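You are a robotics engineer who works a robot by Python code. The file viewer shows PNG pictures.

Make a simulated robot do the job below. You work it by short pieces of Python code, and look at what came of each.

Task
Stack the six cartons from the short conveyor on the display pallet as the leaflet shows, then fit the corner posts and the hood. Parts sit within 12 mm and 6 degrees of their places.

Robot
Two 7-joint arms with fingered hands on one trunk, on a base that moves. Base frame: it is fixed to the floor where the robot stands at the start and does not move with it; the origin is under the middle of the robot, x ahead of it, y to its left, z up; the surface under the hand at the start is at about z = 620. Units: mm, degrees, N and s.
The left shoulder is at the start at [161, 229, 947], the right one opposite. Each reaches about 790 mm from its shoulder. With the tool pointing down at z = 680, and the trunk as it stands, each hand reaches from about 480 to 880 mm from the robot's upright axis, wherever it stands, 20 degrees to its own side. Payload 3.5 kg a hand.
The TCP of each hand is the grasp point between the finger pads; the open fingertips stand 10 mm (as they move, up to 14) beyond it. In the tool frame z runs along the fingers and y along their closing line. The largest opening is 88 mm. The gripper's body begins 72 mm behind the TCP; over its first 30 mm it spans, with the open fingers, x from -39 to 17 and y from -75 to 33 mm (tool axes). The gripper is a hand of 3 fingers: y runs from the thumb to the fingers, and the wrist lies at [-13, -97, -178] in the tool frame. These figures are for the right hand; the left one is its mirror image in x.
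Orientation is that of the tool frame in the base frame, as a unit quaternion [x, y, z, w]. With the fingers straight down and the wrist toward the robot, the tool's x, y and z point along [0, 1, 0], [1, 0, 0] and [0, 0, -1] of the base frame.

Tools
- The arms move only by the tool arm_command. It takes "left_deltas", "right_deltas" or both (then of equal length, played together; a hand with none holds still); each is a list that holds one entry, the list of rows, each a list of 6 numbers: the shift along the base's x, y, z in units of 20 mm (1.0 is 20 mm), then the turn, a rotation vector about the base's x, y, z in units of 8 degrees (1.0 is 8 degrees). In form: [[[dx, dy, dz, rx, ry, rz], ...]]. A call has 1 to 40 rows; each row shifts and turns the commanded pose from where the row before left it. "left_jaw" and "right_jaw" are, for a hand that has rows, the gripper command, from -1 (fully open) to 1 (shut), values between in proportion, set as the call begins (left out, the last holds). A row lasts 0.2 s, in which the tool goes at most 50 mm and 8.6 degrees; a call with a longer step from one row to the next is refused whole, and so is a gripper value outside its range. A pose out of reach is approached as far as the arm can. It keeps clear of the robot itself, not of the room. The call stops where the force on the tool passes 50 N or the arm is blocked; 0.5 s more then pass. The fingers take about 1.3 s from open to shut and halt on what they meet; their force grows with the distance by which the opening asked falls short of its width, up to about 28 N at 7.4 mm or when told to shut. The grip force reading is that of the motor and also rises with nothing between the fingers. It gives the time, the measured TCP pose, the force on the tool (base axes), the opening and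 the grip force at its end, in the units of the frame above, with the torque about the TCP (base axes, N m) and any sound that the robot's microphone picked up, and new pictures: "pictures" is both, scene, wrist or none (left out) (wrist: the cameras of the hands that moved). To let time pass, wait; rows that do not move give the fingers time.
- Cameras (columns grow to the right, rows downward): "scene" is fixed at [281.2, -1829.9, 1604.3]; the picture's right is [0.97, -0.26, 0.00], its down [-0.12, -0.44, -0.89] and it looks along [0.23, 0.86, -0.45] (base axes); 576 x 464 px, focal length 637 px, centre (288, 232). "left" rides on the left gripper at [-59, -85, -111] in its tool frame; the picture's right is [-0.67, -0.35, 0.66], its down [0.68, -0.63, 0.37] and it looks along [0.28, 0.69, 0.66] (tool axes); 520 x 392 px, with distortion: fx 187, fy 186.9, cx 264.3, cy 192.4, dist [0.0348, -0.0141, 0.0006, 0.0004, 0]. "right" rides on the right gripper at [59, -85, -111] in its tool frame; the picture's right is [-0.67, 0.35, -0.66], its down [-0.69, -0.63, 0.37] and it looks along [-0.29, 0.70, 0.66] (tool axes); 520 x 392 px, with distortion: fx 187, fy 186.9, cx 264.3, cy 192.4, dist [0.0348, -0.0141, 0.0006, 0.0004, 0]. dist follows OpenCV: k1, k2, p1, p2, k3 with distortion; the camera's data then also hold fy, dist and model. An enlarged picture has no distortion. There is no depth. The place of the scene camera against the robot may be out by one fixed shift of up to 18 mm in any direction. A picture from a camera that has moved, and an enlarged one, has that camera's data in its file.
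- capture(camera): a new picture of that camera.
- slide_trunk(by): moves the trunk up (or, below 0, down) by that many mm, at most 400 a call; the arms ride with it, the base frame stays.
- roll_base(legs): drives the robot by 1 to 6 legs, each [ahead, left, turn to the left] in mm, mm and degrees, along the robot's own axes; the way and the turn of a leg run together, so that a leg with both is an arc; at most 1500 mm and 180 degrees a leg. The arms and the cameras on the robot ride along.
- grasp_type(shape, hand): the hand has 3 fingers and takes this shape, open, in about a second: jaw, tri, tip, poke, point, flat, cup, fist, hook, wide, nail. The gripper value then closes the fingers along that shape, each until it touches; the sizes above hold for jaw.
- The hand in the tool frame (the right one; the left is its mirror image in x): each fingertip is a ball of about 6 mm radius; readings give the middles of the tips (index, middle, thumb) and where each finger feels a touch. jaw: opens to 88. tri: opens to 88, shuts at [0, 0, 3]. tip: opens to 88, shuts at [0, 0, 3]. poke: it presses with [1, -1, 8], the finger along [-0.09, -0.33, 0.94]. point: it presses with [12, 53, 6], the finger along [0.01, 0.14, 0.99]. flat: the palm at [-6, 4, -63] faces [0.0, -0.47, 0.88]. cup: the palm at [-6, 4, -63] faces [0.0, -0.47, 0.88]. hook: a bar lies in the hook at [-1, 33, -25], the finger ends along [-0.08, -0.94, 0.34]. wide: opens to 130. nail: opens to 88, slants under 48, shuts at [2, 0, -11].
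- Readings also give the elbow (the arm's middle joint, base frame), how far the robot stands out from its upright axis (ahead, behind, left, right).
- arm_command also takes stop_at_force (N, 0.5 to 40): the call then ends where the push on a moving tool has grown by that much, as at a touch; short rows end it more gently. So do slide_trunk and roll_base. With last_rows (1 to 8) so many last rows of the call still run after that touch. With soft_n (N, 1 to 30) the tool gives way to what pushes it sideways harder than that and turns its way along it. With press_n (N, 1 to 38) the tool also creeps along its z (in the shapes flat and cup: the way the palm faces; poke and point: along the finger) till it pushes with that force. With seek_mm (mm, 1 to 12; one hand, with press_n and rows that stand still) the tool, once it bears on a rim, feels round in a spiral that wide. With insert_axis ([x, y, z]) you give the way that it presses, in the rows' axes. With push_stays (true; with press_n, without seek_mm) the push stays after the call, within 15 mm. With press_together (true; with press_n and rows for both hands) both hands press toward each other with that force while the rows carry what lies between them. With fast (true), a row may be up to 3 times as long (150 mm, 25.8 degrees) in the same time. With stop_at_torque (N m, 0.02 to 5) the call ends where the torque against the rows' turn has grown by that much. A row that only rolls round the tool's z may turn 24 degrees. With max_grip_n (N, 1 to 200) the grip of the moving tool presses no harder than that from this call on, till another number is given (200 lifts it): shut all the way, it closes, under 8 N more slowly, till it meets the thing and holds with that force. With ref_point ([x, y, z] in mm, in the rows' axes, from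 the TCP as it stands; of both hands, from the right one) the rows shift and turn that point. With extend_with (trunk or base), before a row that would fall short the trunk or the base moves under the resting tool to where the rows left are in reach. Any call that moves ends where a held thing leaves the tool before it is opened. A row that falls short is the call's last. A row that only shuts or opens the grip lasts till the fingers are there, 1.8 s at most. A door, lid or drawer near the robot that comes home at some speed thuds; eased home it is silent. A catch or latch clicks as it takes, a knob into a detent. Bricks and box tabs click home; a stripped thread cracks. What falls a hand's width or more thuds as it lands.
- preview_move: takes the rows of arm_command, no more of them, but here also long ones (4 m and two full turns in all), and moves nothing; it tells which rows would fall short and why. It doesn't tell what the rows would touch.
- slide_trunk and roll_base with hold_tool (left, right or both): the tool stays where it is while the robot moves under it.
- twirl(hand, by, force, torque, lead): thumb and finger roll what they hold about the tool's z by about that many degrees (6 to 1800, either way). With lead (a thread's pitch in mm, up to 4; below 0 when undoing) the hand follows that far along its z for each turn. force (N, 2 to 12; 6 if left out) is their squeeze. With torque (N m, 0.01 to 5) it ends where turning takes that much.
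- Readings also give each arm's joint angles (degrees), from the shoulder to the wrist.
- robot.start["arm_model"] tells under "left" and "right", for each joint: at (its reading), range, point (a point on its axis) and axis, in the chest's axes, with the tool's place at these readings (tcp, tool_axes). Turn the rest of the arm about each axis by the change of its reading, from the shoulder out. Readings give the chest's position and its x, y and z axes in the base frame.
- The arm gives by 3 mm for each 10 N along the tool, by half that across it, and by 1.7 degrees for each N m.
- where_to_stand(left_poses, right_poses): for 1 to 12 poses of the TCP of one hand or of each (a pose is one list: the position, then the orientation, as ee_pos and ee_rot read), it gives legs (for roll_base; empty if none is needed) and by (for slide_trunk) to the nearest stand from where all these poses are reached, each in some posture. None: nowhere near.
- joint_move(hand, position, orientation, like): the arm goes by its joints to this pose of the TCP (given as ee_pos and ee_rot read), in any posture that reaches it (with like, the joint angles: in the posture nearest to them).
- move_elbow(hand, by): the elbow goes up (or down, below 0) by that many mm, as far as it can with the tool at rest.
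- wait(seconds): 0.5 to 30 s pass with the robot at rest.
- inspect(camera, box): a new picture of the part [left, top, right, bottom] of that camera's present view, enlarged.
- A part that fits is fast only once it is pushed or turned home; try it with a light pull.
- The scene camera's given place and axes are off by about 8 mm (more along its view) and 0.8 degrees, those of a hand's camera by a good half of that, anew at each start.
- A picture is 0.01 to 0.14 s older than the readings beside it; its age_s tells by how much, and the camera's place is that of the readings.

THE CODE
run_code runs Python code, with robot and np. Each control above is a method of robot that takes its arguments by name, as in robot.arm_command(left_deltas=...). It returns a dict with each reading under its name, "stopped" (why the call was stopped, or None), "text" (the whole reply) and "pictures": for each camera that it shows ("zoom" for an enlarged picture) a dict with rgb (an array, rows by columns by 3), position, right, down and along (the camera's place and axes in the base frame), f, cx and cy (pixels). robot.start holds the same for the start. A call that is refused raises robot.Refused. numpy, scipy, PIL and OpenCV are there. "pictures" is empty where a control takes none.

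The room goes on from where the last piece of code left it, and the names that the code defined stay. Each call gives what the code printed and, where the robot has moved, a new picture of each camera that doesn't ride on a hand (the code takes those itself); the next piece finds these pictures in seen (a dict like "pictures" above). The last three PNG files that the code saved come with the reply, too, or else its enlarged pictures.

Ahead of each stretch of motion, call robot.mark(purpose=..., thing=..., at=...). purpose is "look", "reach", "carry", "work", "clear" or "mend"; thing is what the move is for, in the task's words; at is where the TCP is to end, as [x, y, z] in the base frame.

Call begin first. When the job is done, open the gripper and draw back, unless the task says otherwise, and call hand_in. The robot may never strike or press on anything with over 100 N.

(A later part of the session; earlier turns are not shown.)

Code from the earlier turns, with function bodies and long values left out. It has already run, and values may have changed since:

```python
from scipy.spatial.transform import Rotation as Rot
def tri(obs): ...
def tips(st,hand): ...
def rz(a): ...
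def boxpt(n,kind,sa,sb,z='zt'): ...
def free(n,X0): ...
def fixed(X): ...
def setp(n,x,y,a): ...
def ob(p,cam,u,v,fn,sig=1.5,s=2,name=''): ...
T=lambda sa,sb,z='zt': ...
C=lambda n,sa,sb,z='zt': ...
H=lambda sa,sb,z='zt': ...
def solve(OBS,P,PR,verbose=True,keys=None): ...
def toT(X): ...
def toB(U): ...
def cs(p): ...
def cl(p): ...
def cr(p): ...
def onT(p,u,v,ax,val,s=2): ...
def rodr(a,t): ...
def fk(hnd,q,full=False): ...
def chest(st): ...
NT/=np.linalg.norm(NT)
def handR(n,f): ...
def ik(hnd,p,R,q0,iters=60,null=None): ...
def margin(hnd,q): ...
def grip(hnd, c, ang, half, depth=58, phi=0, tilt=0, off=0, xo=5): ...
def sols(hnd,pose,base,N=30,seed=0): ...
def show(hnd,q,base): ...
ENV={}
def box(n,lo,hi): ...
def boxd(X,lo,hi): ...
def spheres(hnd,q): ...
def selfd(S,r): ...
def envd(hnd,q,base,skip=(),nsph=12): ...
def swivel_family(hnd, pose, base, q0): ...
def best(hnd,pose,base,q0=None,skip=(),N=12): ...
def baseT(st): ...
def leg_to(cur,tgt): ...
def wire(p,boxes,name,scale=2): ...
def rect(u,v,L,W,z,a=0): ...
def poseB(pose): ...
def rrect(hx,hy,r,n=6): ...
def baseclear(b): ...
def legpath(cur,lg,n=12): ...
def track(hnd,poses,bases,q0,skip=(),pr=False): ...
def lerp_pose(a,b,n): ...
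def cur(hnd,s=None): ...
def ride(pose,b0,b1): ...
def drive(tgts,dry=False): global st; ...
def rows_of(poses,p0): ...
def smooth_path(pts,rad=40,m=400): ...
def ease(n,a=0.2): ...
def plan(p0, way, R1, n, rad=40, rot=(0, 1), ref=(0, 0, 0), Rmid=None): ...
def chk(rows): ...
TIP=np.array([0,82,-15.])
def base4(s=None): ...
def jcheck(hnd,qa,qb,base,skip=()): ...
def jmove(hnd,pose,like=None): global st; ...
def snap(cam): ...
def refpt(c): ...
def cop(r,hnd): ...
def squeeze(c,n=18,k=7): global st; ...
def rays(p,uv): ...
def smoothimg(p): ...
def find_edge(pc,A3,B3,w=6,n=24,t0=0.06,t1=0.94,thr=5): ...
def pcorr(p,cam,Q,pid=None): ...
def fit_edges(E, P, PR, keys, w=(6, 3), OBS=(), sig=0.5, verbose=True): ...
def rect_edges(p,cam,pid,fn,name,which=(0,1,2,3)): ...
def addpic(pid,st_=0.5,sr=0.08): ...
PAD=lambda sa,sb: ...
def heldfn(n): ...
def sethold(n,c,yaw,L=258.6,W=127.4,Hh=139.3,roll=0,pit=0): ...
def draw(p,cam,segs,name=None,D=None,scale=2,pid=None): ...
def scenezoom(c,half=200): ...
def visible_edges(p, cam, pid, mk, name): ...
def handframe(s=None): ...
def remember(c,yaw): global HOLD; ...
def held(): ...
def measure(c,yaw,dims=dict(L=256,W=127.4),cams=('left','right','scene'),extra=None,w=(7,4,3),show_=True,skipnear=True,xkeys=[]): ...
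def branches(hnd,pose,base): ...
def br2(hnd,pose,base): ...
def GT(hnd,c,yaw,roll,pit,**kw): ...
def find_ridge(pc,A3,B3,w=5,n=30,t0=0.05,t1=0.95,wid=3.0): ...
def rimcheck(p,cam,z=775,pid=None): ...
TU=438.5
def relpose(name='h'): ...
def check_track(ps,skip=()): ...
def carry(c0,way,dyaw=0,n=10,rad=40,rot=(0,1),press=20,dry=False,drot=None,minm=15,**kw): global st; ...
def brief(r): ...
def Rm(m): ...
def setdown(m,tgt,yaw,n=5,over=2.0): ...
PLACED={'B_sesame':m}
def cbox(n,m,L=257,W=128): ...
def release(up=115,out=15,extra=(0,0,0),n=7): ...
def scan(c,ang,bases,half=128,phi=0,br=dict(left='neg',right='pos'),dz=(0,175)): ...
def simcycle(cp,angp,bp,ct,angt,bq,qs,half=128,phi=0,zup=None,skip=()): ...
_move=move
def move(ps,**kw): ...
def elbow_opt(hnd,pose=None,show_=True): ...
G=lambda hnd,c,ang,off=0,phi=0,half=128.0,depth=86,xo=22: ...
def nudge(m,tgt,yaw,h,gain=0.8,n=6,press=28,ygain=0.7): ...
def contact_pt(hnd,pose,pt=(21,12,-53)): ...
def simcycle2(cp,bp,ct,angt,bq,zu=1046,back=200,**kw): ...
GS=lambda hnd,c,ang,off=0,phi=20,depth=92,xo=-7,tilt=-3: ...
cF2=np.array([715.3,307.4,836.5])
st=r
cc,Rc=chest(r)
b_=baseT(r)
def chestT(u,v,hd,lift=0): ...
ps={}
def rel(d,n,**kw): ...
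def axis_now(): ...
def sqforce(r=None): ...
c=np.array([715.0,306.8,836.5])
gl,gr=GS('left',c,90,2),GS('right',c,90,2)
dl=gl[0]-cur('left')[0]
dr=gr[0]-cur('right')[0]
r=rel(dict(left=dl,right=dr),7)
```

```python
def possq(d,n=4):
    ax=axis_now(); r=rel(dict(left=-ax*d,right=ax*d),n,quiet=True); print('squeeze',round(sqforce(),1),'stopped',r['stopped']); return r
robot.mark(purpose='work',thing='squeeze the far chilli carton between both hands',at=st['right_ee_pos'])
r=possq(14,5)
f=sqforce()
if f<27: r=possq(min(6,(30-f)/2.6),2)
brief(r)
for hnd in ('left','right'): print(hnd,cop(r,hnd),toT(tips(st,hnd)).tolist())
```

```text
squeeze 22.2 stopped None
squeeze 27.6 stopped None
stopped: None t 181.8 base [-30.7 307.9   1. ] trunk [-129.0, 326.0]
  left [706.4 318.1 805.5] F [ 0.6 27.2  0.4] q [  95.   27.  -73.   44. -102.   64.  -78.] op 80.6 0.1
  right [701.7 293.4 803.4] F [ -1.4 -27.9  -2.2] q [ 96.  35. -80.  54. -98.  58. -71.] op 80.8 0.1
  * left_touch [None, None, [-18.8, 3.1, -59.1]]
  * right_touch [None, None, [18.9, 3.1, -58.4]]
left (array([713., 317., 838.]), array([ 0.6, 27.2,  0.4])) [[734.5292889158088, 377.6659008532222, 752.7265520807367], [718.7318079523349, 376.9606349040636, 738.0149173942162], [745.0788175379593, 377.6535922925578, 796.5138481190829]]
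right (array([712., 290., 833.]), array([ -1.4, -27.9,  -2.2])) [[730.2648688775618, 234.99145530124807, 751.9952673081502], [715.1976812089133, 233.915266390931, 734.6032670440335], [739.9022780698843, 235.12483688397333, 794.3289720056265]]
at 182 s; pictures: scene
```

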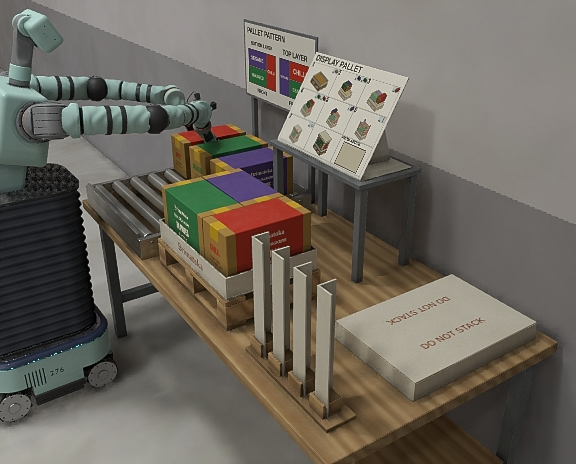

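```python
def tipin(deg,ztop,half=64):
    ax=axis_now(); mid=(cur('left')[0]+cur('right')[0])/2; ps={}
    for hnd,s in (('left',1),('right',-1)):
        p,R=cur(hnd); piv=np.array([mid[0],mid[1],ztop-8])+s*ax*half; k=np.cross([0,0,1.],ax)*s; out=[]
        for a in (deg/2,deg):
            dR=Rot.from_rotvec(k*np.radians(a)).as_matrix(); out.append((piv+dR@(p-piv),dR@R))
        ps[hnd]=out; print(hnd,p+R@TIP,out[-1][0]+out[-1][1]@TIP)
    return _move(ps)
def carry2(c0,way,dyaw=0,n=10,rad=40,rot=(0,1),drot=None,minm=15,dry=False,dsq=0,**kw):
    # both hands by plain rows; the commanded poses lie inside the measured ones by the squeeze
    global st
    c0=np.array(c0,float); R1=rz(dyaw) if drot is None else drot; ax=axis_now(); f=max(sqforce(),0)
    path=plan((c0,np.eye(3)),way,R1,n,rad=rad,rot=rot); args={}; ok=True
    for hnd,s in (('left',1),('right',-1)):
        p,R=cur(hnd); pc_=p-s*ax*0.40*f
        poses=[(c+Q@(pc_-s*ax*dsq*min(1,(i+1)/3)-c0),Q@R) for i,(c,Q) in enumerate(path)]; rr=rows_of(poses,(pc_,R)); args[hnd+'_deltas']=[rr]
        cc=chk(rr); assert cc[0]<50 and cc[1]<8.6,cc
        q,info=track(hnd,[(c+Q@(p-c0),Q@R) for c,Q in path],[base4()]*len(path),st[hnd+'_joint angles']); print(' track',hnd,q.round(0),info,cc)
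        ok&=info['err']<1 and info['margin']>=minm and info['self']>25 and info['env'][0]>10
    tx=robot.preview_move(**args)['text']
    if 'short' in tx or dry: print(tx)
    if dry: return
    assert ok and 'short' not in tx
    r=robot.arm_command(**args,**kw); st=r; brief(r); print('  squeeze',round(sqforce(),1))
    assert r['stopped'] is None
    return r
r=tipin(4,836.5); print(sqforce())
for hnd in ('left','right'): print(hnd,cop(r,hnd))
ENV.pop('F2')
robot.mark(purpose='carry',thing='chilli carton, top layer',at=(np.array(st['right_ee_pos'])+[0,0,30]).tolist())
r=carry2(c,[c+[-3,4,30]],n=5)
for hnd in ('left','right'): print(hnd,cop(r,hnd))
m=measure(c+[-3,4,27],0)
```

```text
left [726.4 372.3 745.5] [726.4 366.5 745.5]
right [722.3 239.1 743.6] [722.3 245.  743.6]
stopped: None t 182.8 base [-30.7 307.9   1. ] trunk [-129.0, 326.0]
  left [704.5 315.7 808.6] F [-0.1 23.8 -0.2] q [  94.   28.  -71.   46. -101.   62.  -78.] op 0.0 0.0
  right [702.3 295.9 806. ] F [ -0.8 -23.7  -1. ] q [ 94.  36. -79.  55. -96.  56. -71.] op 80.8 0.0
  * left_touch [[-8.9, 80.1, -18.3], [8.6, 88.5, -12.7], [-19.1, 3.7, -57.2]]
  * right_touch [[10.2, 79.9, -18.7], [-9.2, 89.3, -13.8], [20.2, 3.9, -57.3]]
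23.794000811163023
left (array([715., 316., 820.]), array([-0.1, 23.8, -0.2]))
right (array([719., 295., 816.]), array([ -0.8, -23.7,  -1. ]))
 track left [ 98.  30. -77.  47. -95.  62. -78.] {'err': np.float64(0.0), 'margin': 40, 'self': 120, 'env': (177, 'F1', 8)} (np.float64(7.1), np.float64(0.0))
 track right [ 98.  35. -81.  53. -93.  58. -73.] {'err': np.float64(0.0), 'margin': 48, 'self': 127, 'env': (39, 'F1', 8)} (np.float64(7.1), np.float64(0.0))
stopped: None t 184.3 base [-30.7 307.9   1. ] trunk [-129.0, 326.0]
  left [703.3 318.6 838.1] F [ 0.7 26.1 -3.7] q [  96.   32.  -72.   51. -102.   64.  -75.] op 0.0 0.0
  right [699.4 297.8 834.5] F [ -1.3 -27.6  -4.6] q [ 97.  38. -79.  58. -97.  59. -69.] op 0.0 0.0
  * left_touch [[-10.0, 80.7, -17.5], [8.5, 89.0, -15.0], [-20.6, 3.2, -56.8]]
  * right_touch [[8.7, 77.6, -17.3], [-9.9, 86.8, -11.8], [19.1, 4.1, -56.9]]
  squeeze 26.9
left (array([716., 319., 845.]), array([ 0.7, 26.1, -3.7]))
right (array([715., 296., 842.]), array([ -1.3, -27.6,  -4.6]))
edges 12 of 15 median |res| 0.5 outliers []
h_u=712.8±0.5 h_v=308.8±0.9 h_w=865.2±0.4 h_yaw=-2.8±0.2 h_roll=0.7±0.3 h_pit=-0.1±0.1
at 184 s; pictures: scene, a.png, b.png, c.png
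```

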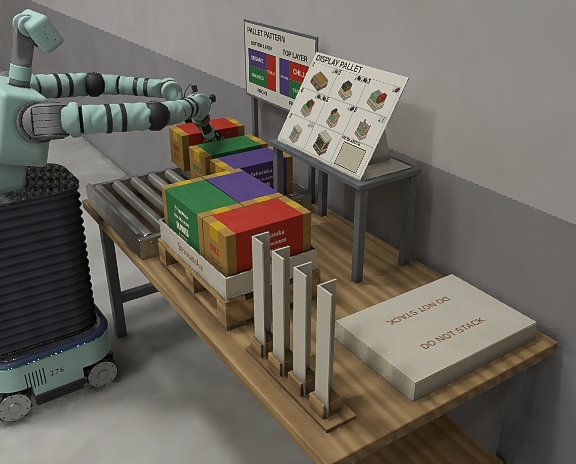

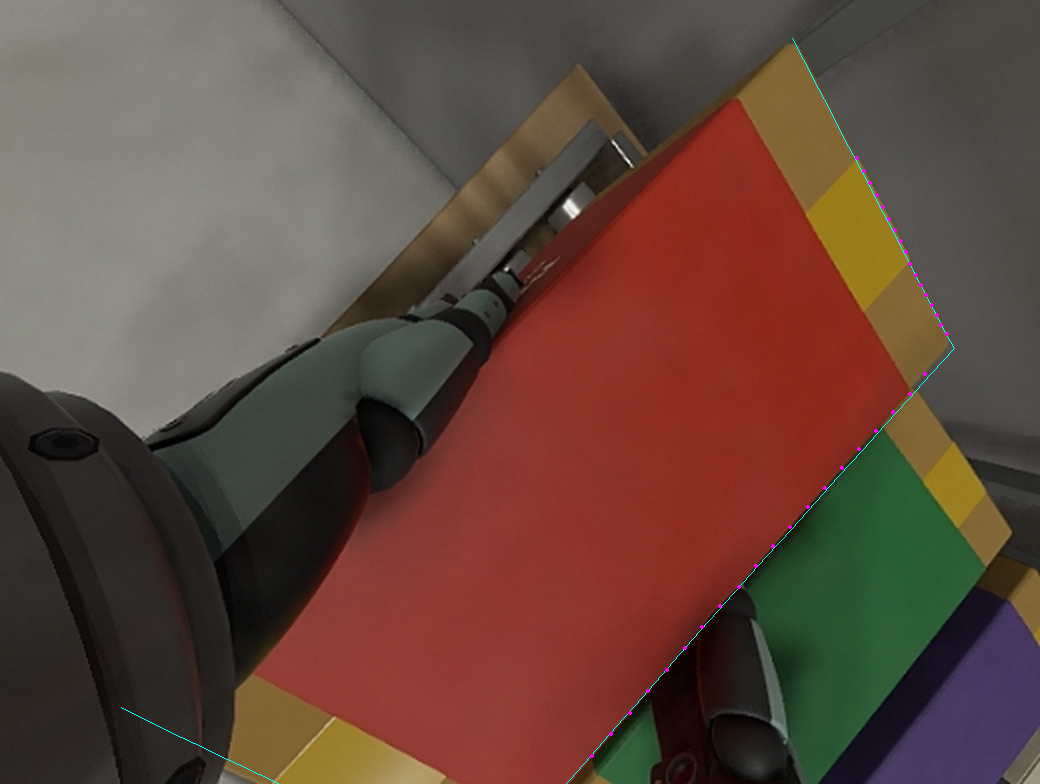

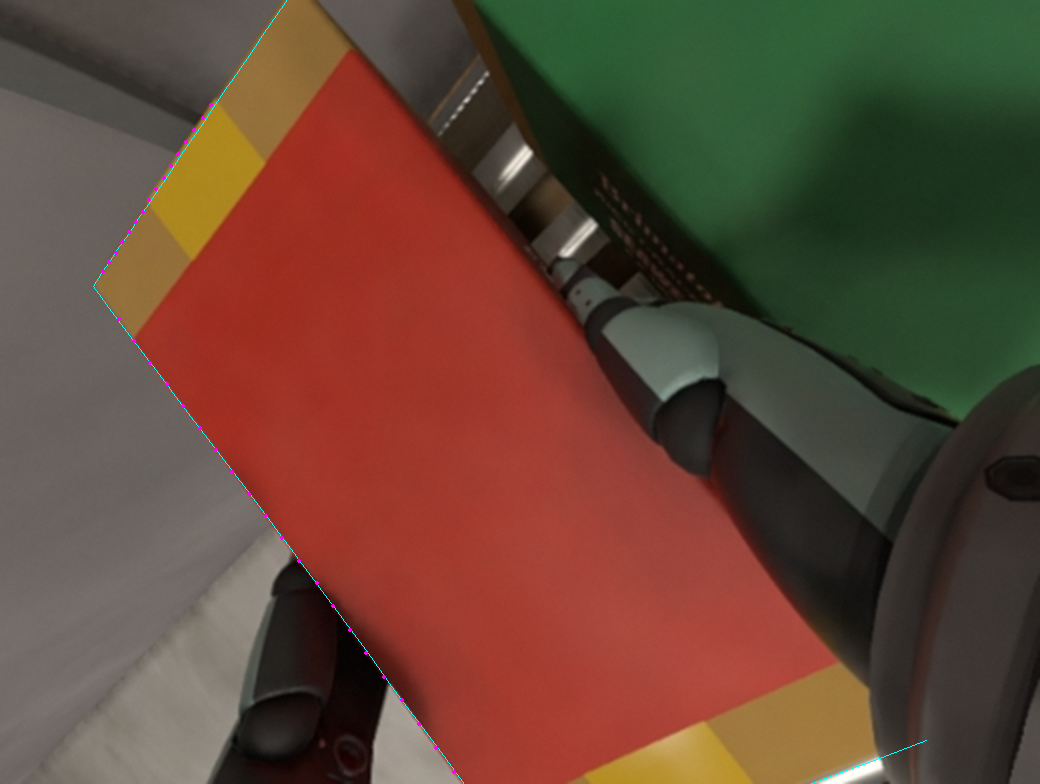

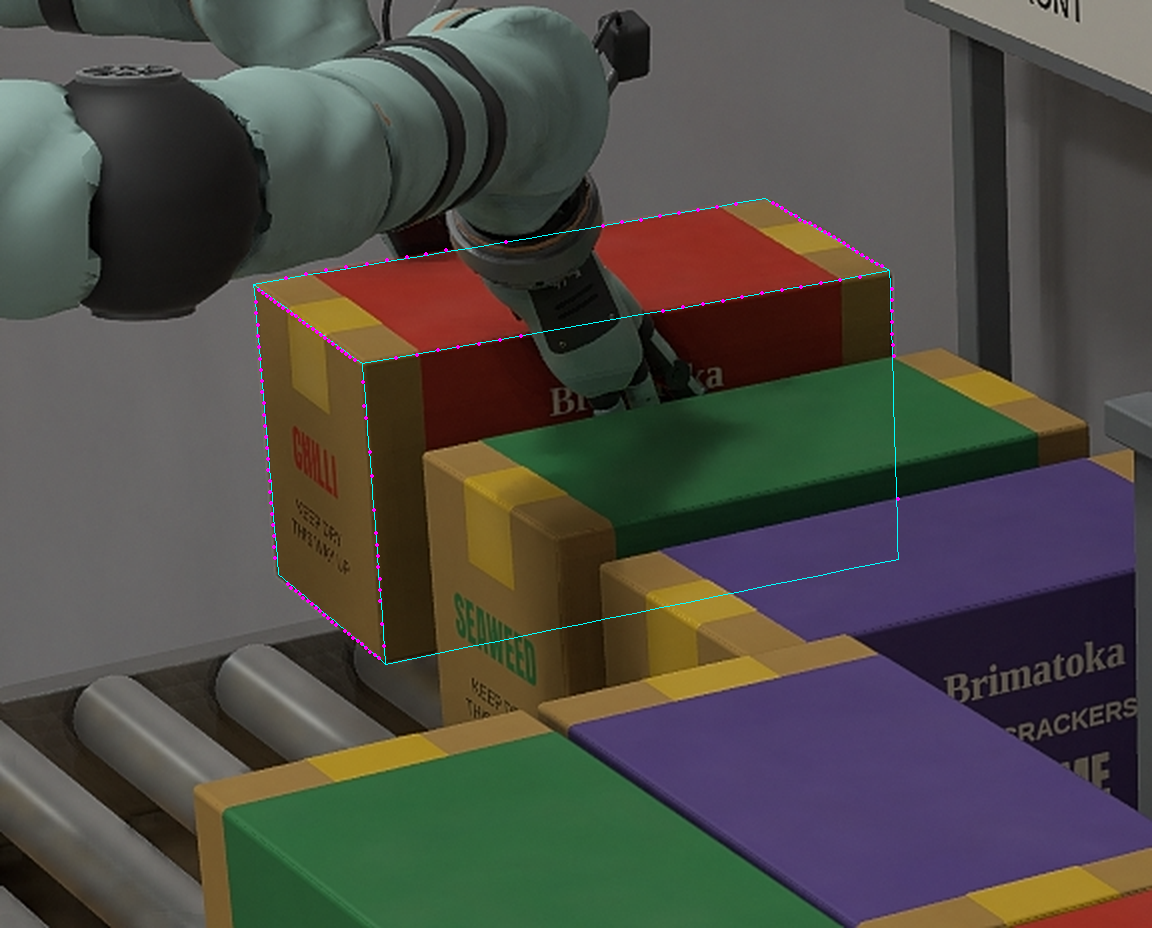

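```python
def handframe(s=None):
    l=cur('left',s); r_=cur('right',s); cl_=contact_pt('left',l); cr_=contact_pt('right',r_); d=cl_-cr_
    return (cl_+cr_)/2,np.degrees(np.arctan2(d[1],d[0]))
remember(m[0],m[1]); c,yaw=held()
robot.mark(purpose='carry',thing='chilli carton, top layer',at=toB([608,370,1030]).tolist())
r=carry2(c,[[690,318,960],[640,335,1010]],n=14,rad=40,dsq=0.7)
c,yaw=held(); print(c,yaw); assert sqforce()>20
r=carry2(c,[[608,370,1048]],-49-yaw,n=28)
c,yaw=held(); print(c,yaw)
m=measure(c,yaw,show_=False); remember(m[0],m[1])
```

```text
hold (array([0.6, 1.4, 9.3]), np.float64(-90.95949984218925))
 track left [111.  51. -80.  78. -95.  70. -62.] {'err': np.float64(0.0), 'margin': 44, 'self': 122, 'env': (191, 'F1', 8)} (np.float64(14.0), np.float64(0.0))
 track right [113.  48. -82.  79. -96.  68. -54.] {'err': np.float64(0.0), 'margin': 52, 'self': 125, 'env': (68, 'F1', 8)} (np.float64(14.0), np.float64(0.0))
stopped: None t 187.6 base [-30.7 307.9   1. ] trunk [-129.0, 326.0]
  left [628.9 347.  980.5] F [ 0.1 30.1 -4.4] q [ 106.   52.  -70.   82. -104.   77.  -60.] op 0.0 0.1
  right [624.7 325.3 981.9] F [ -0.7 -31.   -4.5] q [ 112.   49.  -79.   82. -100.   70.  -52.] op 0.0 0.1
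  * left_touch [[-9.1, 78.0, -16.9], [9.6, 87.4, -12.7], [-19.4, 4.7, -56.9]]
  * right_touch [[9.0, 78.5, -18.5], [-9.0, 87.9, -14.3], [19.1, 3.9, -57.5]]
  squeeze 30.6
[ 638.1  336.8 1010.3] -2.882047746336312
 track left [ 115.   41.  -80.   41.  -83.  109. -146.] {'err': np.float64(0.0), 'margin': 26, 'self': 115, 'env': (246, 'board', 9)} (np.float64(2.6), np.float64(1.9))
 track right [ 133.   35.  -93.   85. -115.   84.   11.] {'err': np.float64(0.0), 'margin': 37, 'self': 84, 'env': (214, 'F1', 8)} (np.float64(2.7), np.float64(1.9))
stopped: None t 193.7 base [-30.7 307.9   1. ] trunk [-129.0, 326.0]
  left [ 608.3  385.8 1020.2] F [25.8 24.4 -5.1] q [ 113.   44.  -74.   47.  -88.  109. -142.] op 80.6 0.1
  right [ 591.5  372.2 1018.2] F [-25.  -25.4  -4.1] q [ 129.   36.  -88.   87. -122.   90.   10.] op 0.0 0.1
  * left_touch [[-9.0, 78.8, -17.1], [8.6, 86.4, -13.2], [-19.9, 4.1, -57.2]]
  * right_touch [[11.7, 79.1, -18.1], [-7.5, 87.8, -14.0], [22.0, 3.4, -58.1]]
  squeeze 35.6
[ 608.3  371.4 1048.5] -47.62851996451374
edges 12 of 15 median |res| 0.33 outliers []
h_u=609.5±0.4 h_v=366.9±0.7 h_w=1048.6±0.3 h_yaw=-45.8±0.2 h_roll=-0.1±0.2 h_pit=0.8±0.1
hold (array([-1.6, -2.7,  9.4]), np.float64(-89.11540241910603))
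at 194 s; pictures: scene, 367_zoom.png
```

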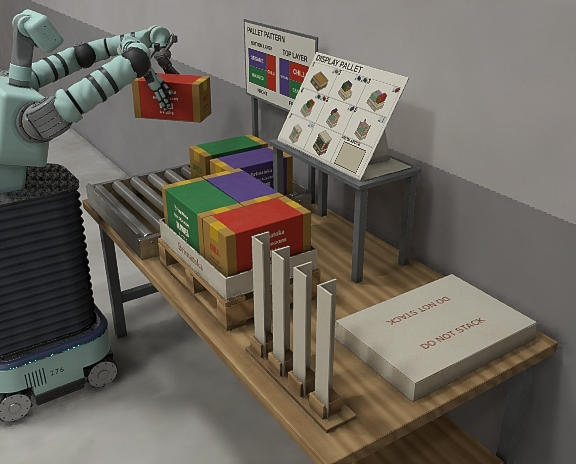

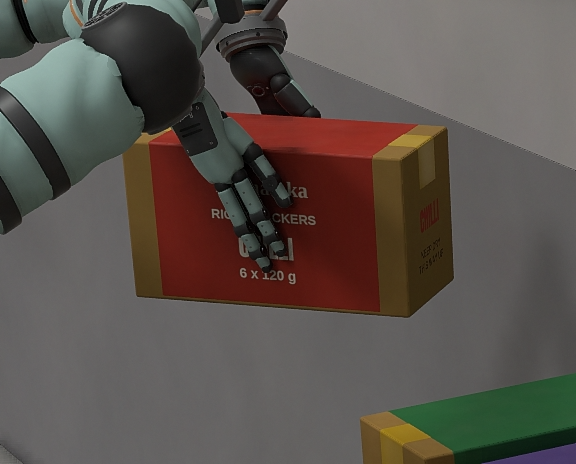

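```python
ZT=886.0+139.7
tgt=np.array([TU+64.7,-452.0,ZT])
def stand_for(tgt,hd,umax=-22):
    b_=baseT(st); c,yaw=held(); loc=(c-[b_[0],b_[1],0])@rz(b_[2]); p=np.array(tgt)-rz(hd)@loc; print('stand',p[:2],'yaw then',yaw+hd-b_[2]); return (min(p[0],umax),p[1],hd)
bt=stand_for(tgt,-40); b_=baseT(st)
robot.mark(purpose='carry',thing='chilli carton, top layer',at=toB(tgt+[0,10,-28]).tolist())
r=drive([(-62,(b_[1]+bt[1])/2,(b_[2]+bt[2])/2),bt]); print(sqforce())
c,yaw=held(); print(c,yaw)
m=measure(c,yaw,show_=False); remember(m[0],m[1]); print(tgt)
```

```text
stand [-19. -77.] yaw then -86.73442254143053
legs [[0.16059571534387873, -196.01033707926868, -20.475], [130.94711033707122, -147.98436567514355, -20.475]] clear [63. 64.]
stopped: None t 197.0 base [-22.2 -84.8 -40.6] trunk [-129.0, 326.0]
  left [ 501.9 -446.9 1020.6] F [35.7  2.  -5.3] q [ 113.   44.  -74.   48.  -88.  108. -142.] op 0.0 0.0
  right [ 480.8 -446.6 1017.8] F [-35.3  -1.2  -3.3] q [ 129.   36.  -87.   87. -121.   90.   10.] op 0.0 0.1
  * left_touch [[-9.4, 78.9, -16.0], [9.2, 87.7, -13.0], [-20.3, 3.9, -56.7]]
  * right_touch [[9.2, 79.7, -17.1], [-9.4, 86.9, -14.4], [20.4, 4.0, -57.5]]
35.5697015225261
[ 490.3 -462.1 1048.6] -87.36493869019003
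edges 13 of 15 median |res| 0.56 outliers []
h_u=491.9±0.4 h_v=-462.5±0.6 h_w=1047.6±0.3 h_yaw=-88.6±0.1 h_roll=0.2±0.2 h_pit=0.9±0.1
hold (array([ 0. , -3.2,  8.4]), np.float64(-90.38692079664753))
[ 503.2 -452.  1025.7]
at 197 s; pictures: scene, 372_zoom.png
```

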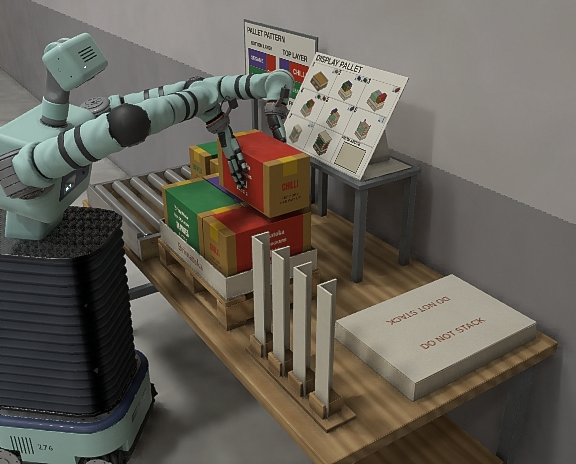

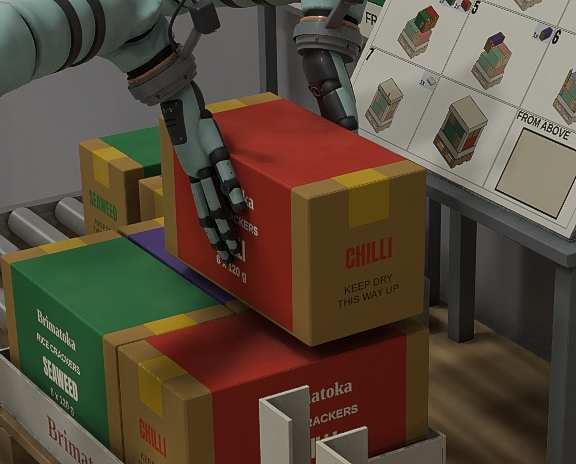

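```python
def nudge2(m,tgt,yaw,h,gain=0.9,n=6,ygain=0.8,dsq=0):
    d=(tgt-m[0])*gain; d[2]=tgt[2]+h-m[0][2]
    rv=Rot.from_matrix(rz(yaw)@Rm(m).T).as_rotvec()*ygain
    w1=m[0]+[d[0],d[1],d[2]*0.4]
    return carry2(m[0],[w1,m[0]+d],drot=Rot.from_rotvec(rv).as_matrix(),n=n,rad=3,rot=(0,0.6),dsq=dsq)
r=nudge2(m,tgt,-90,4.5,n=7,dsq=-1.5)
m=measure(tgt+[0,0,4.5],-90); print(tgt)
```

```text
track left [ 111.   45.  -78.   47.  -84.  106. -146.] {'err': np.float64(0.0), 'margin': 26, 'self': 120, 'env': (123, 'leaf2', 7)} (np.float64(4.6), np.float64(0.4))
 track right [ 132.   31.  -95.   84. -116.   84.   15.] {'err': np.float64(0.0), 'margin': 38, 'self': 79, 'env': (182, 'B_seaweed', 8)} (np.float64(4.2), np.float64(0.4))
stopped: None t 198.9 base [-22.1 -84.6 -40.6] trunk [-129.0, 326.0]
  left [ 513.5 -437.7 1003.7] F [3.6 0.8 2.3] q [ 111.   45.  -74.   47.  -88.  108. -145.] op 0.0 0.1
  right [ 485.3 -437.4 1004. ] F [-8.  -1.4  4.1] q [ 129.   32.  -89.   84. -122.   91.   11.] op 80.8 0.1
  * left_touch [None, [8.0, 84.3, -8.6], None]
  * right_touch [[8.6, 77.0, -15.0], [-9.8, 84.8, -11.5], [18.5, 7.6, -54.5]]
  squeeze 5.8
edges 13 of 15 median |res| 0.39 outliers []
h_u=497.3±0.5 h_v=-454.6±0.7 h_w=1027.6±0.4 h_yaw=-88.1±0.1 h_roll=0.1±0.2 h_pit=0.3±0.1
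[ 503.2 -452.  1025.7]
at 199 s; pictures: scene, a.png, b.png, c.png
```

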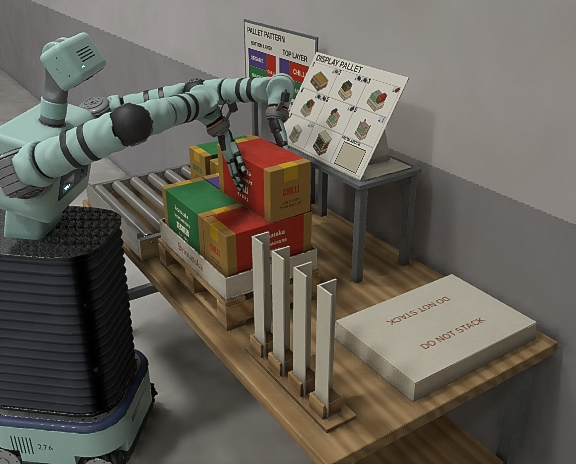

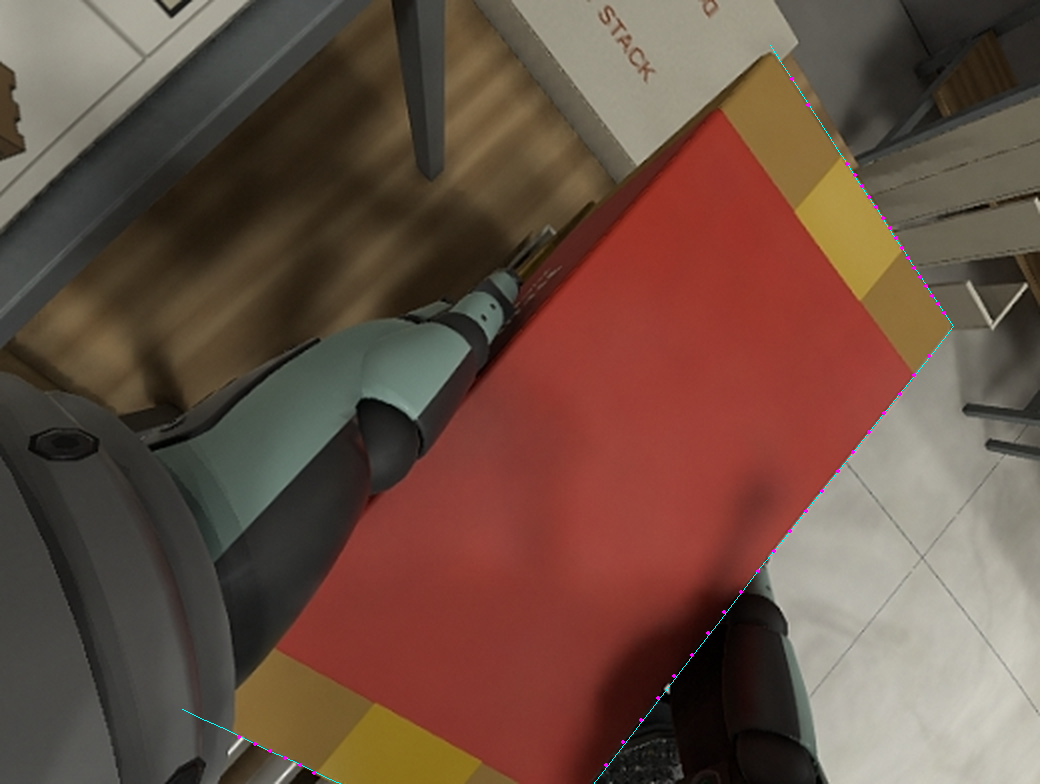

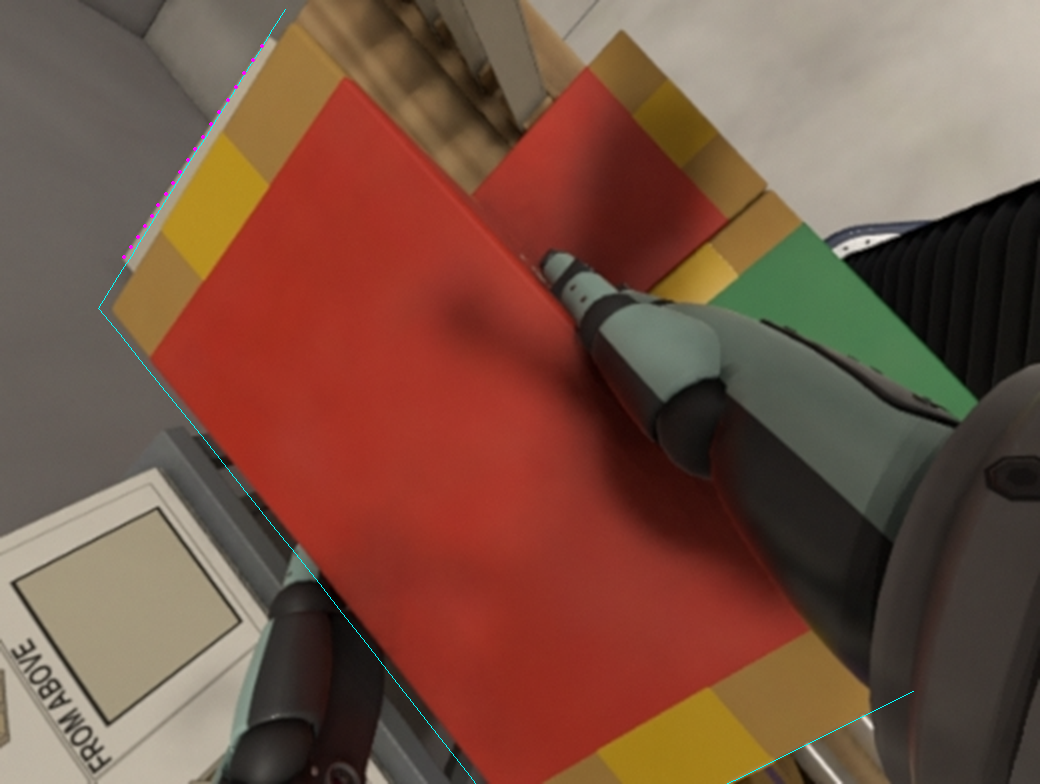

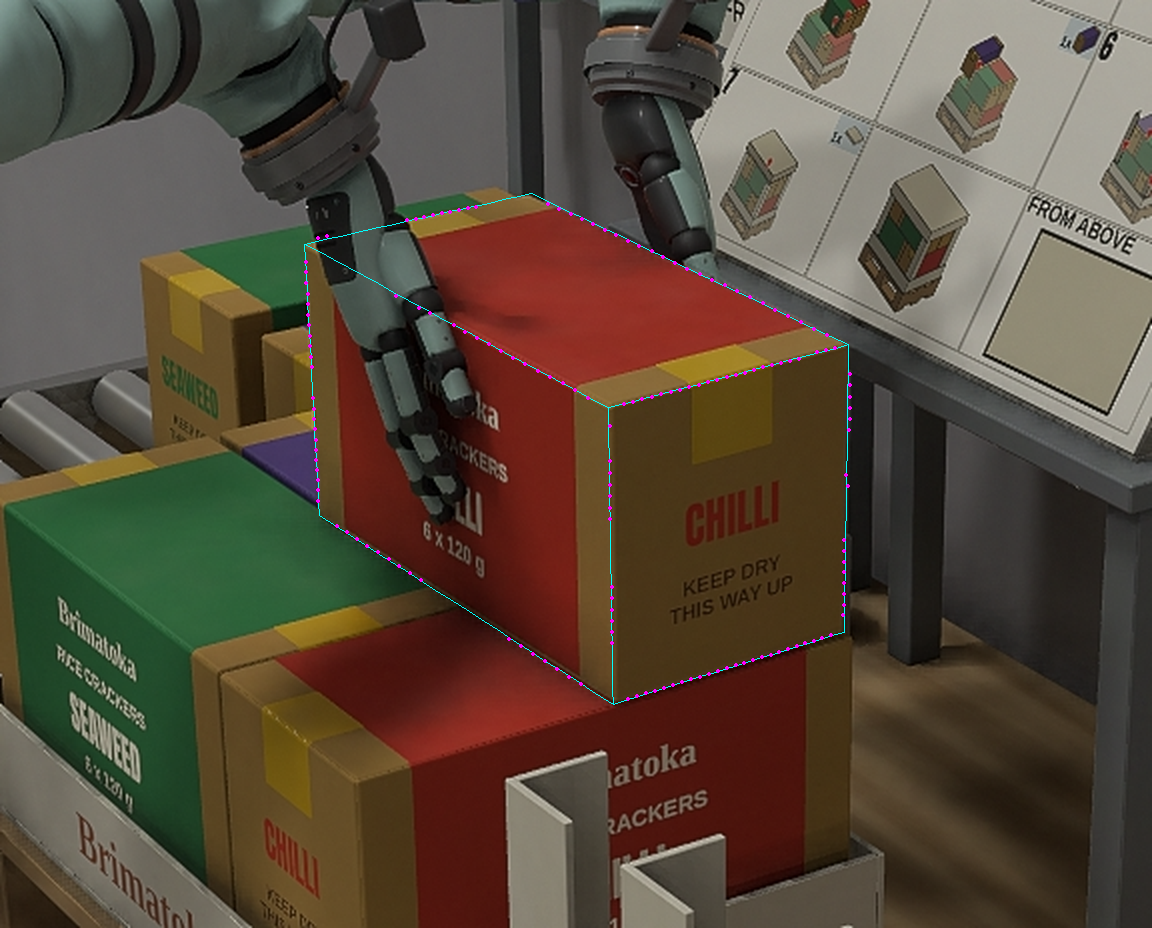

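```python
robot.mark(purpose='carry',thing='chilli carton, top layer',at=toB(tgt+[-10,15,-22]).tolist())
r=possq(9,3)
for hnd in ('left','right'): print(hnd,cop(r,hnd))
m=measure(np.array([498,-452.5,1026.5]),-88.3,w=(5,3,3))
```

```text
squeeze 21.8 stopped None
left (array([ 509., -447., 1006.]), array([21.2, -0.6,  2.8]))
right (array([ 490., -442., 1000.]), array([-22.5,  -2.2,   4. ]))
edges 15 of 15 median |res| 0.37 outliers []
h_u=500.5±0.4 h_v=-452.5±0.5 h_w=1027.5±0.3 h_yaw=-88.1±0.1 h_roll=0.2±0.2 h_pit=0.3±0.1
at 200 s; pictures: scene, a.png, b.png, c.png
```

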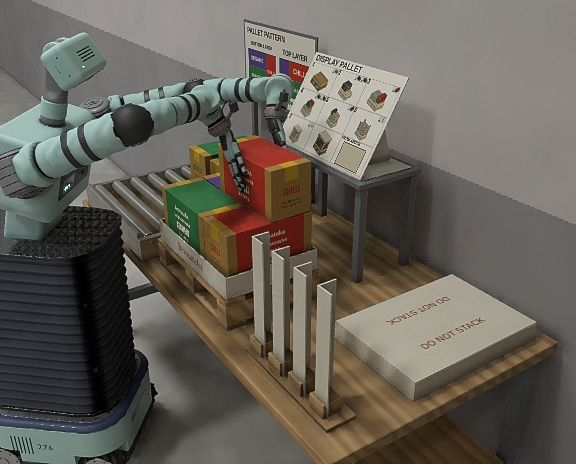

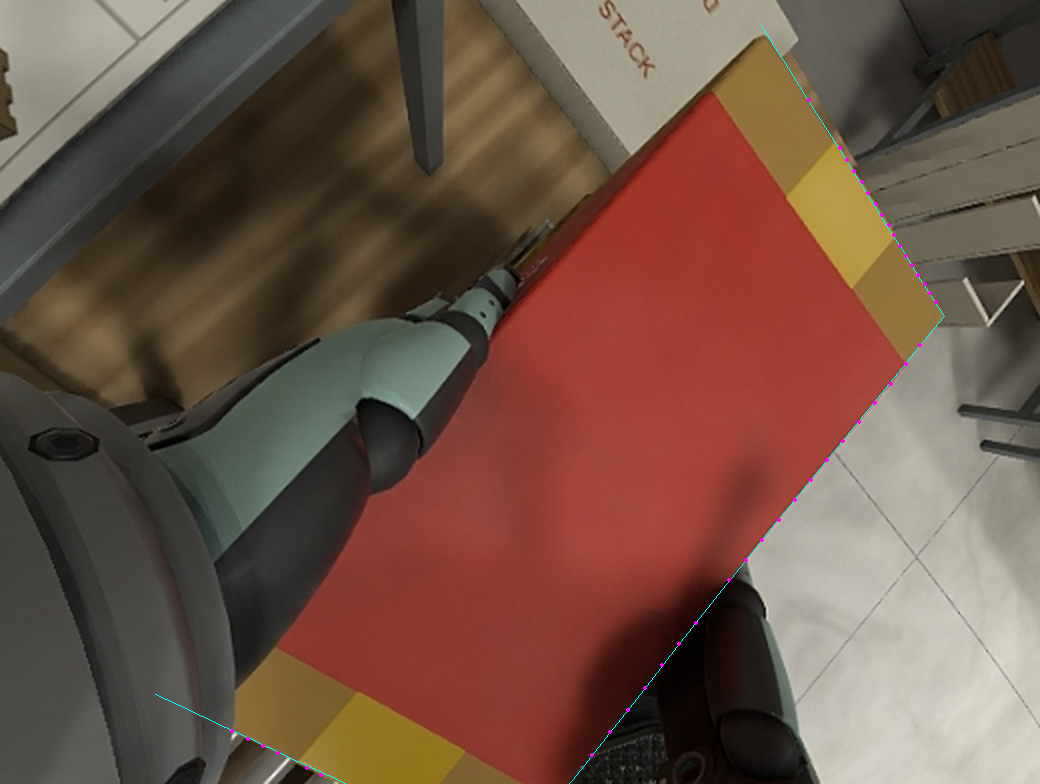

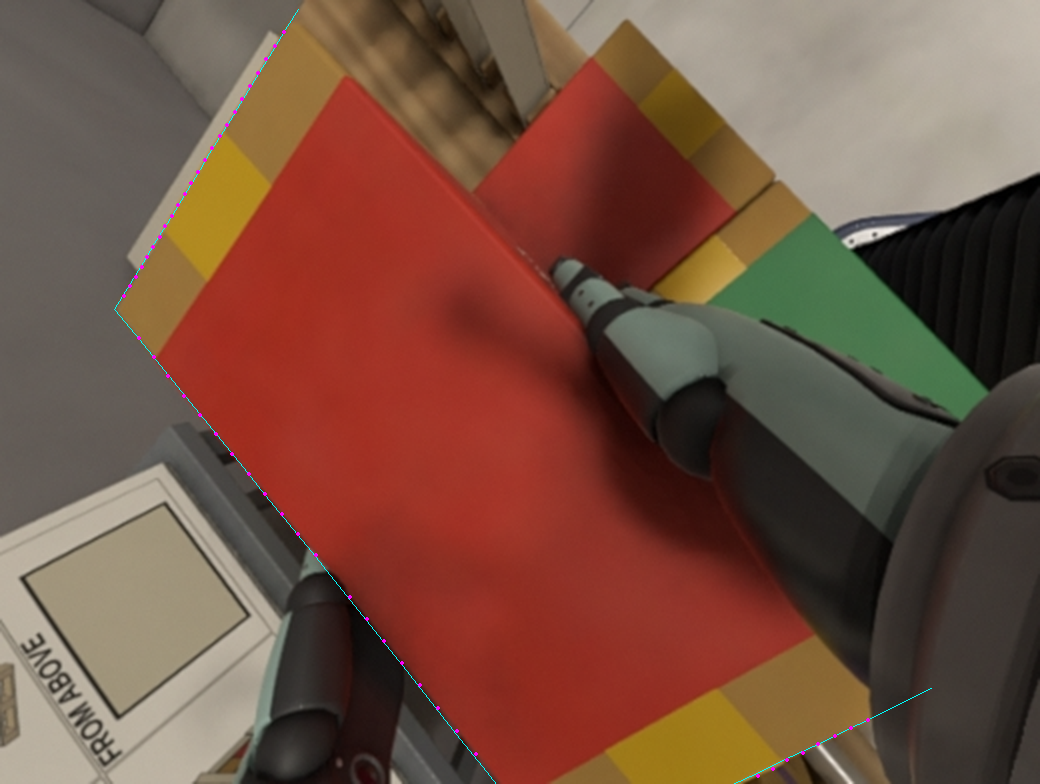

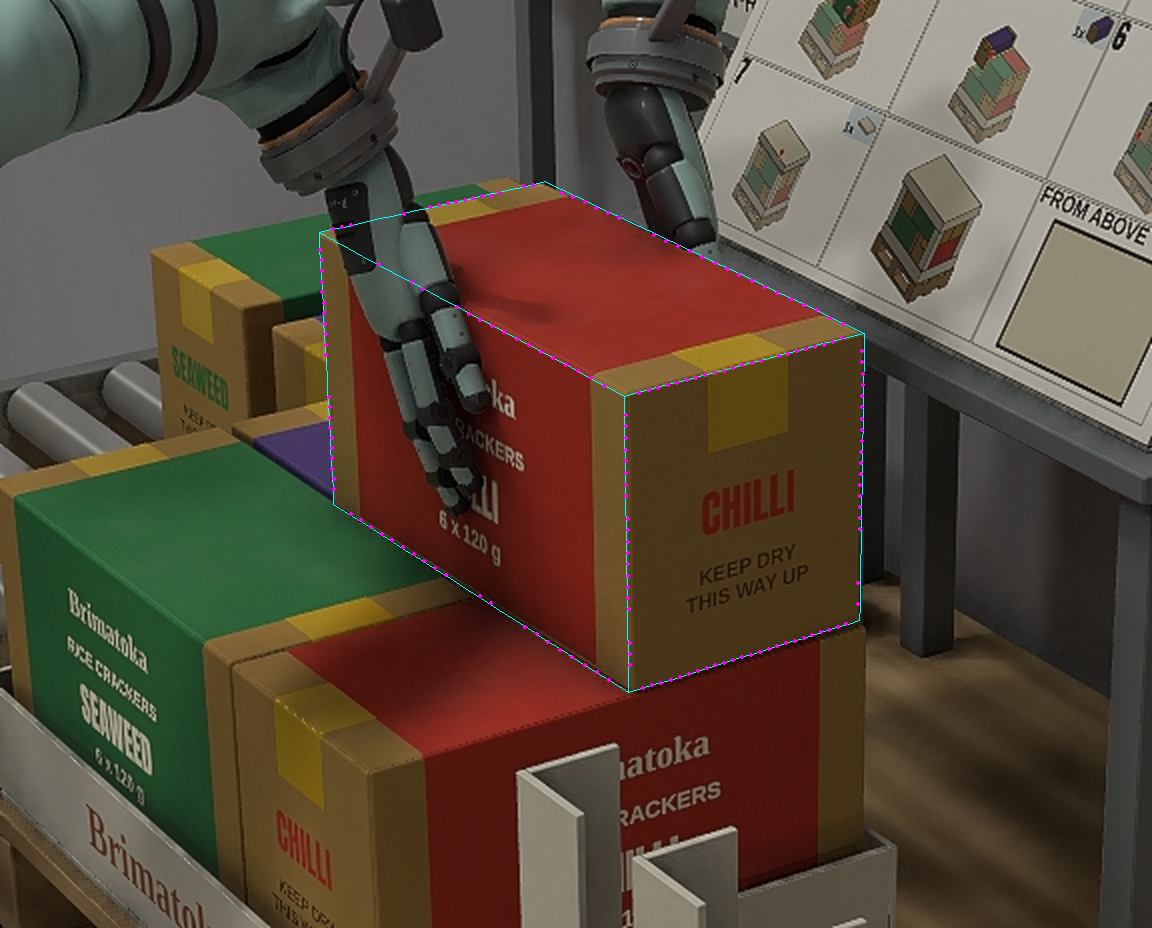

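```python
ZT=1027.3; tgt=np.array([TU+64.5,-452.3,ZT])
r=carry2(m[0],[m[0]+[0,0,6.5],tgt+[0,0,6.5]],-1.9,n=5,rad=2,rot=(0.3,1),dsq=1.5)
m=measure(tgt+[0,0,3],-90,w=(5,3,3),show_=False)
```

```text
track left [ 113.   44.  -78.   45.  -85.  109. -148.] {'err': np.float64(0.0), 'margin': 24, 'self': 122, 'env': (127, 'leaf2', 7)} (np.float64(1.9), np.float64(0.6))
 track right [ 133.   30.  -94.   81. -116.   87.   14.] {'err': np.float64(0.0), 'margin': 37, 'self': 76, 'env': (186, 'B_seaweed', 8)} (np.float64(2.0), np.float64(0.6))
stopped: None t 201.5 base [-22.1 -84.6 -40.6] trunk [-129.0, 326.0]
  left [ 514.4 -435.  1007.3] F [25.8 -0.8 -4. ] q [ 112.   45.  -75.   46.  -88.  109. -147.] op 0.0 0.1
  right [ 496.3 -435.3 1007.2] F [-25.7   1.6  -4.2] q [ 130.   30.  -89.   81. -123.   92.   13.] op 0.1 0.1
  * left_touch [[-10.0, 79.0, -16.9], [9.1, 88.1, -12.7], [-22.7, 19.5, -49.1]]
  * right_touch [[9.8, 80.7, -17.6], [-8.7, 89.0, -15.2], [23.5, 18.6, -50.3]]
  squeeze 25.7
edges 13 of 15 median |res| 0.48 outliers []
h_u=503.9±0.5 h_v=-452.3±0.6 h_w=1030.3±0.3 h_yaw=-88.9±0.2 h_roll=-0.2±0.2 h_pit=-0.0±0.1
at 202 s; pictures: scene, 390_zoom.png
```

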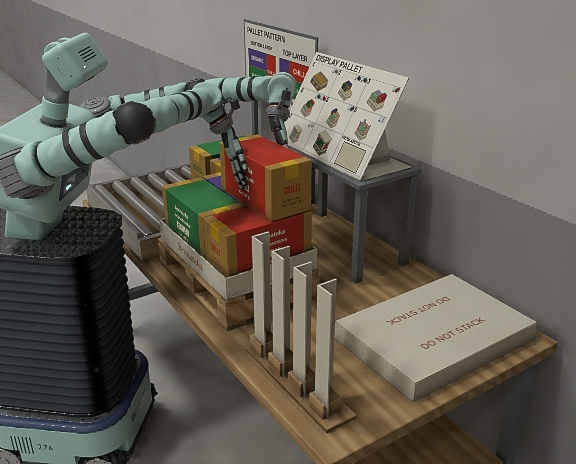

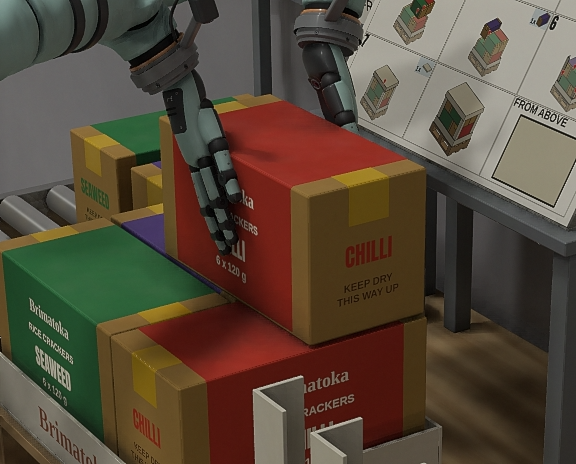

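```python
r=carry2(m[0],[m[0]+[-1.3,0,0],m[0]+[-1.3,0,-5]],-1.3,n=5,rad=1,rot=(0,0.35))
m=measure(tgt,-90,w=(4,3,3),show_=False)
```

```text
track left [ 112.   44.  -79.   44.  -85.  109. -150.] {'err': np.float64(0.0), 'margin': 22, 'self': 122, 'env': (121, 'leaf2', 7)} (np.float64(1.4), np.float64(0.7))
 track right [ 133.   29.  -95.   81. -116.   86.   16.] {'err': np.float64(0.0), 'margin': 37, 'self': 75, 'env': (184, 'B_seaweed', 8)} (np.float64(1.4), np.float64(0.7))
stopped: None t 203.0 base [-22.1 -84.6 -40.6] trunk [-129.0, 326.0]
  left [ 512.4 -434.9 1005.2] F [24.6 -1.2 -0.5] q [ 111.   44.  -75.   45.  -88.  110. -148.] op 80.5 0.0
  right [ 494.2 -433.8 1002.8] F [-24.1   1.7   1.1] q [ 130.   29.  -89.   81. -122.   93.   13.] op 80.4 0.1
  * left_touch [[-9.3, 78.4, -16.3], [7.7, 86.7, -12.8], [-24.6, 20.0, -47.8]]
  * right_touch [[10.0, 79.1, -16.7], [-8.1, 86.8, -13.4], [25.9, 17.4, -49.9]]
  squeeze 24.4
edges 13 of 15 median |res| 0.41 outliers []
h_u=502.5±0.4 h_v=-452.4±0.6 h_w=1028.3±0.3 h_yaw=-90.6±0.1 h_roll=0.1±0.2 h_pit=0.3±0.1
at 203 s; pictures: scene, 396_zoom.png
```

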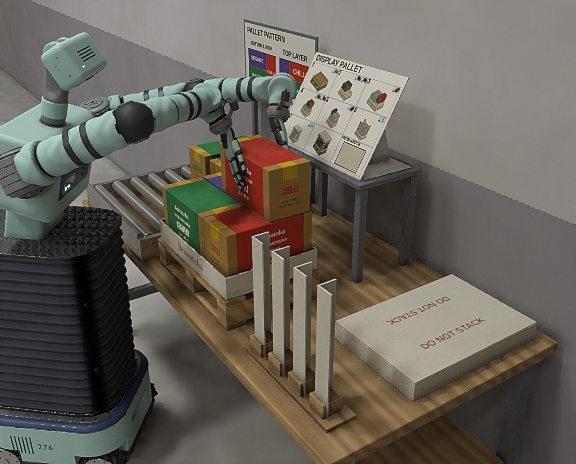

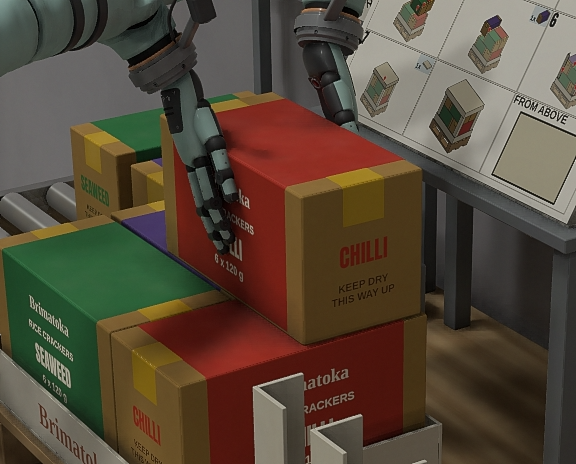

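```python
ax=axis_now(); ps={}
for hnd,s in (('left',1),('right',-1)):
    p,R=cur(hnd); w1=p+s*ax*26
    ps[hnd]=[(p+s*ax*15,R),(w1,R)]+plan((w1,R),[w1+[0,175,25]],R,7)
check_track(ps)
robot.mark(purpose='clear',thing='chilli carton, top layer',at=toB(ps['right'][-1][0]).tolist())
r=move(ps)
for hnd in ('left','right'): print(toT(tips(st,hnd)))
m=measure(tgt,-90.5,skipnear=False,w=(4,3,3),show_=False); PLACED['T_chilli']=m; cbox('T_chilli',m)
```

```text
track left [ 107.   78.  -76.   78.  -82.  111. -150.] {'err': np.float64(0.0), 'margin': 11, 'self': 112, 'env': (103, 'leaf2', 7)}
 track right [ 145.   12.  -89.   78. -113.   97.   27.] {'err': np.float64(0.0), 'margin': 25, 'self': 38, 'env': (185, 'B_seaweed', 8)}
stopped: None t 206.4 base [-22.1 -84.6 -40.6] trunk [-129.0, 326.0]
  left [ 528.2 -266.7 1029.4] F [-0.3 -0.3  0.8] q [ 104.   76.  -70.   79.  -84.  112. -148.] op 0.0 0.1
  right [ 475.4 -261.1 1029.3] F [ 0.1  1.  -0.5] q [ 147.   12.  -92.   78. -109.   93.   28.] op 0.0 0.0
   err left [-10.2  -6.1  -0.8] [-0.2  0.7 -1.3]
   err right [ 7.1 -3.   1.5] [-0.1 -0.9  1. ]
[[ 581.  -295.8  975.3]
 [ 583.1 -282.3  959.1]
 [ 585.3 -306.3 1018.4]]
[[ 418.9 -287.9  973.9]
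 [ 419.2 -272.1  957.5]
 [ 416.  -296.  1019.9]]
edges 25 of 27 median |res| 0.55 outliers []
h_u=504.3±0.3 h_v=-452.1±0.5 h_w=1027.1±0.3 h_yaw=-91.3±0.1 h_roll=0.1±0.1 h_pit=0.1±0.1
at 206 s; pictures: scene, 402_zoom.png
```

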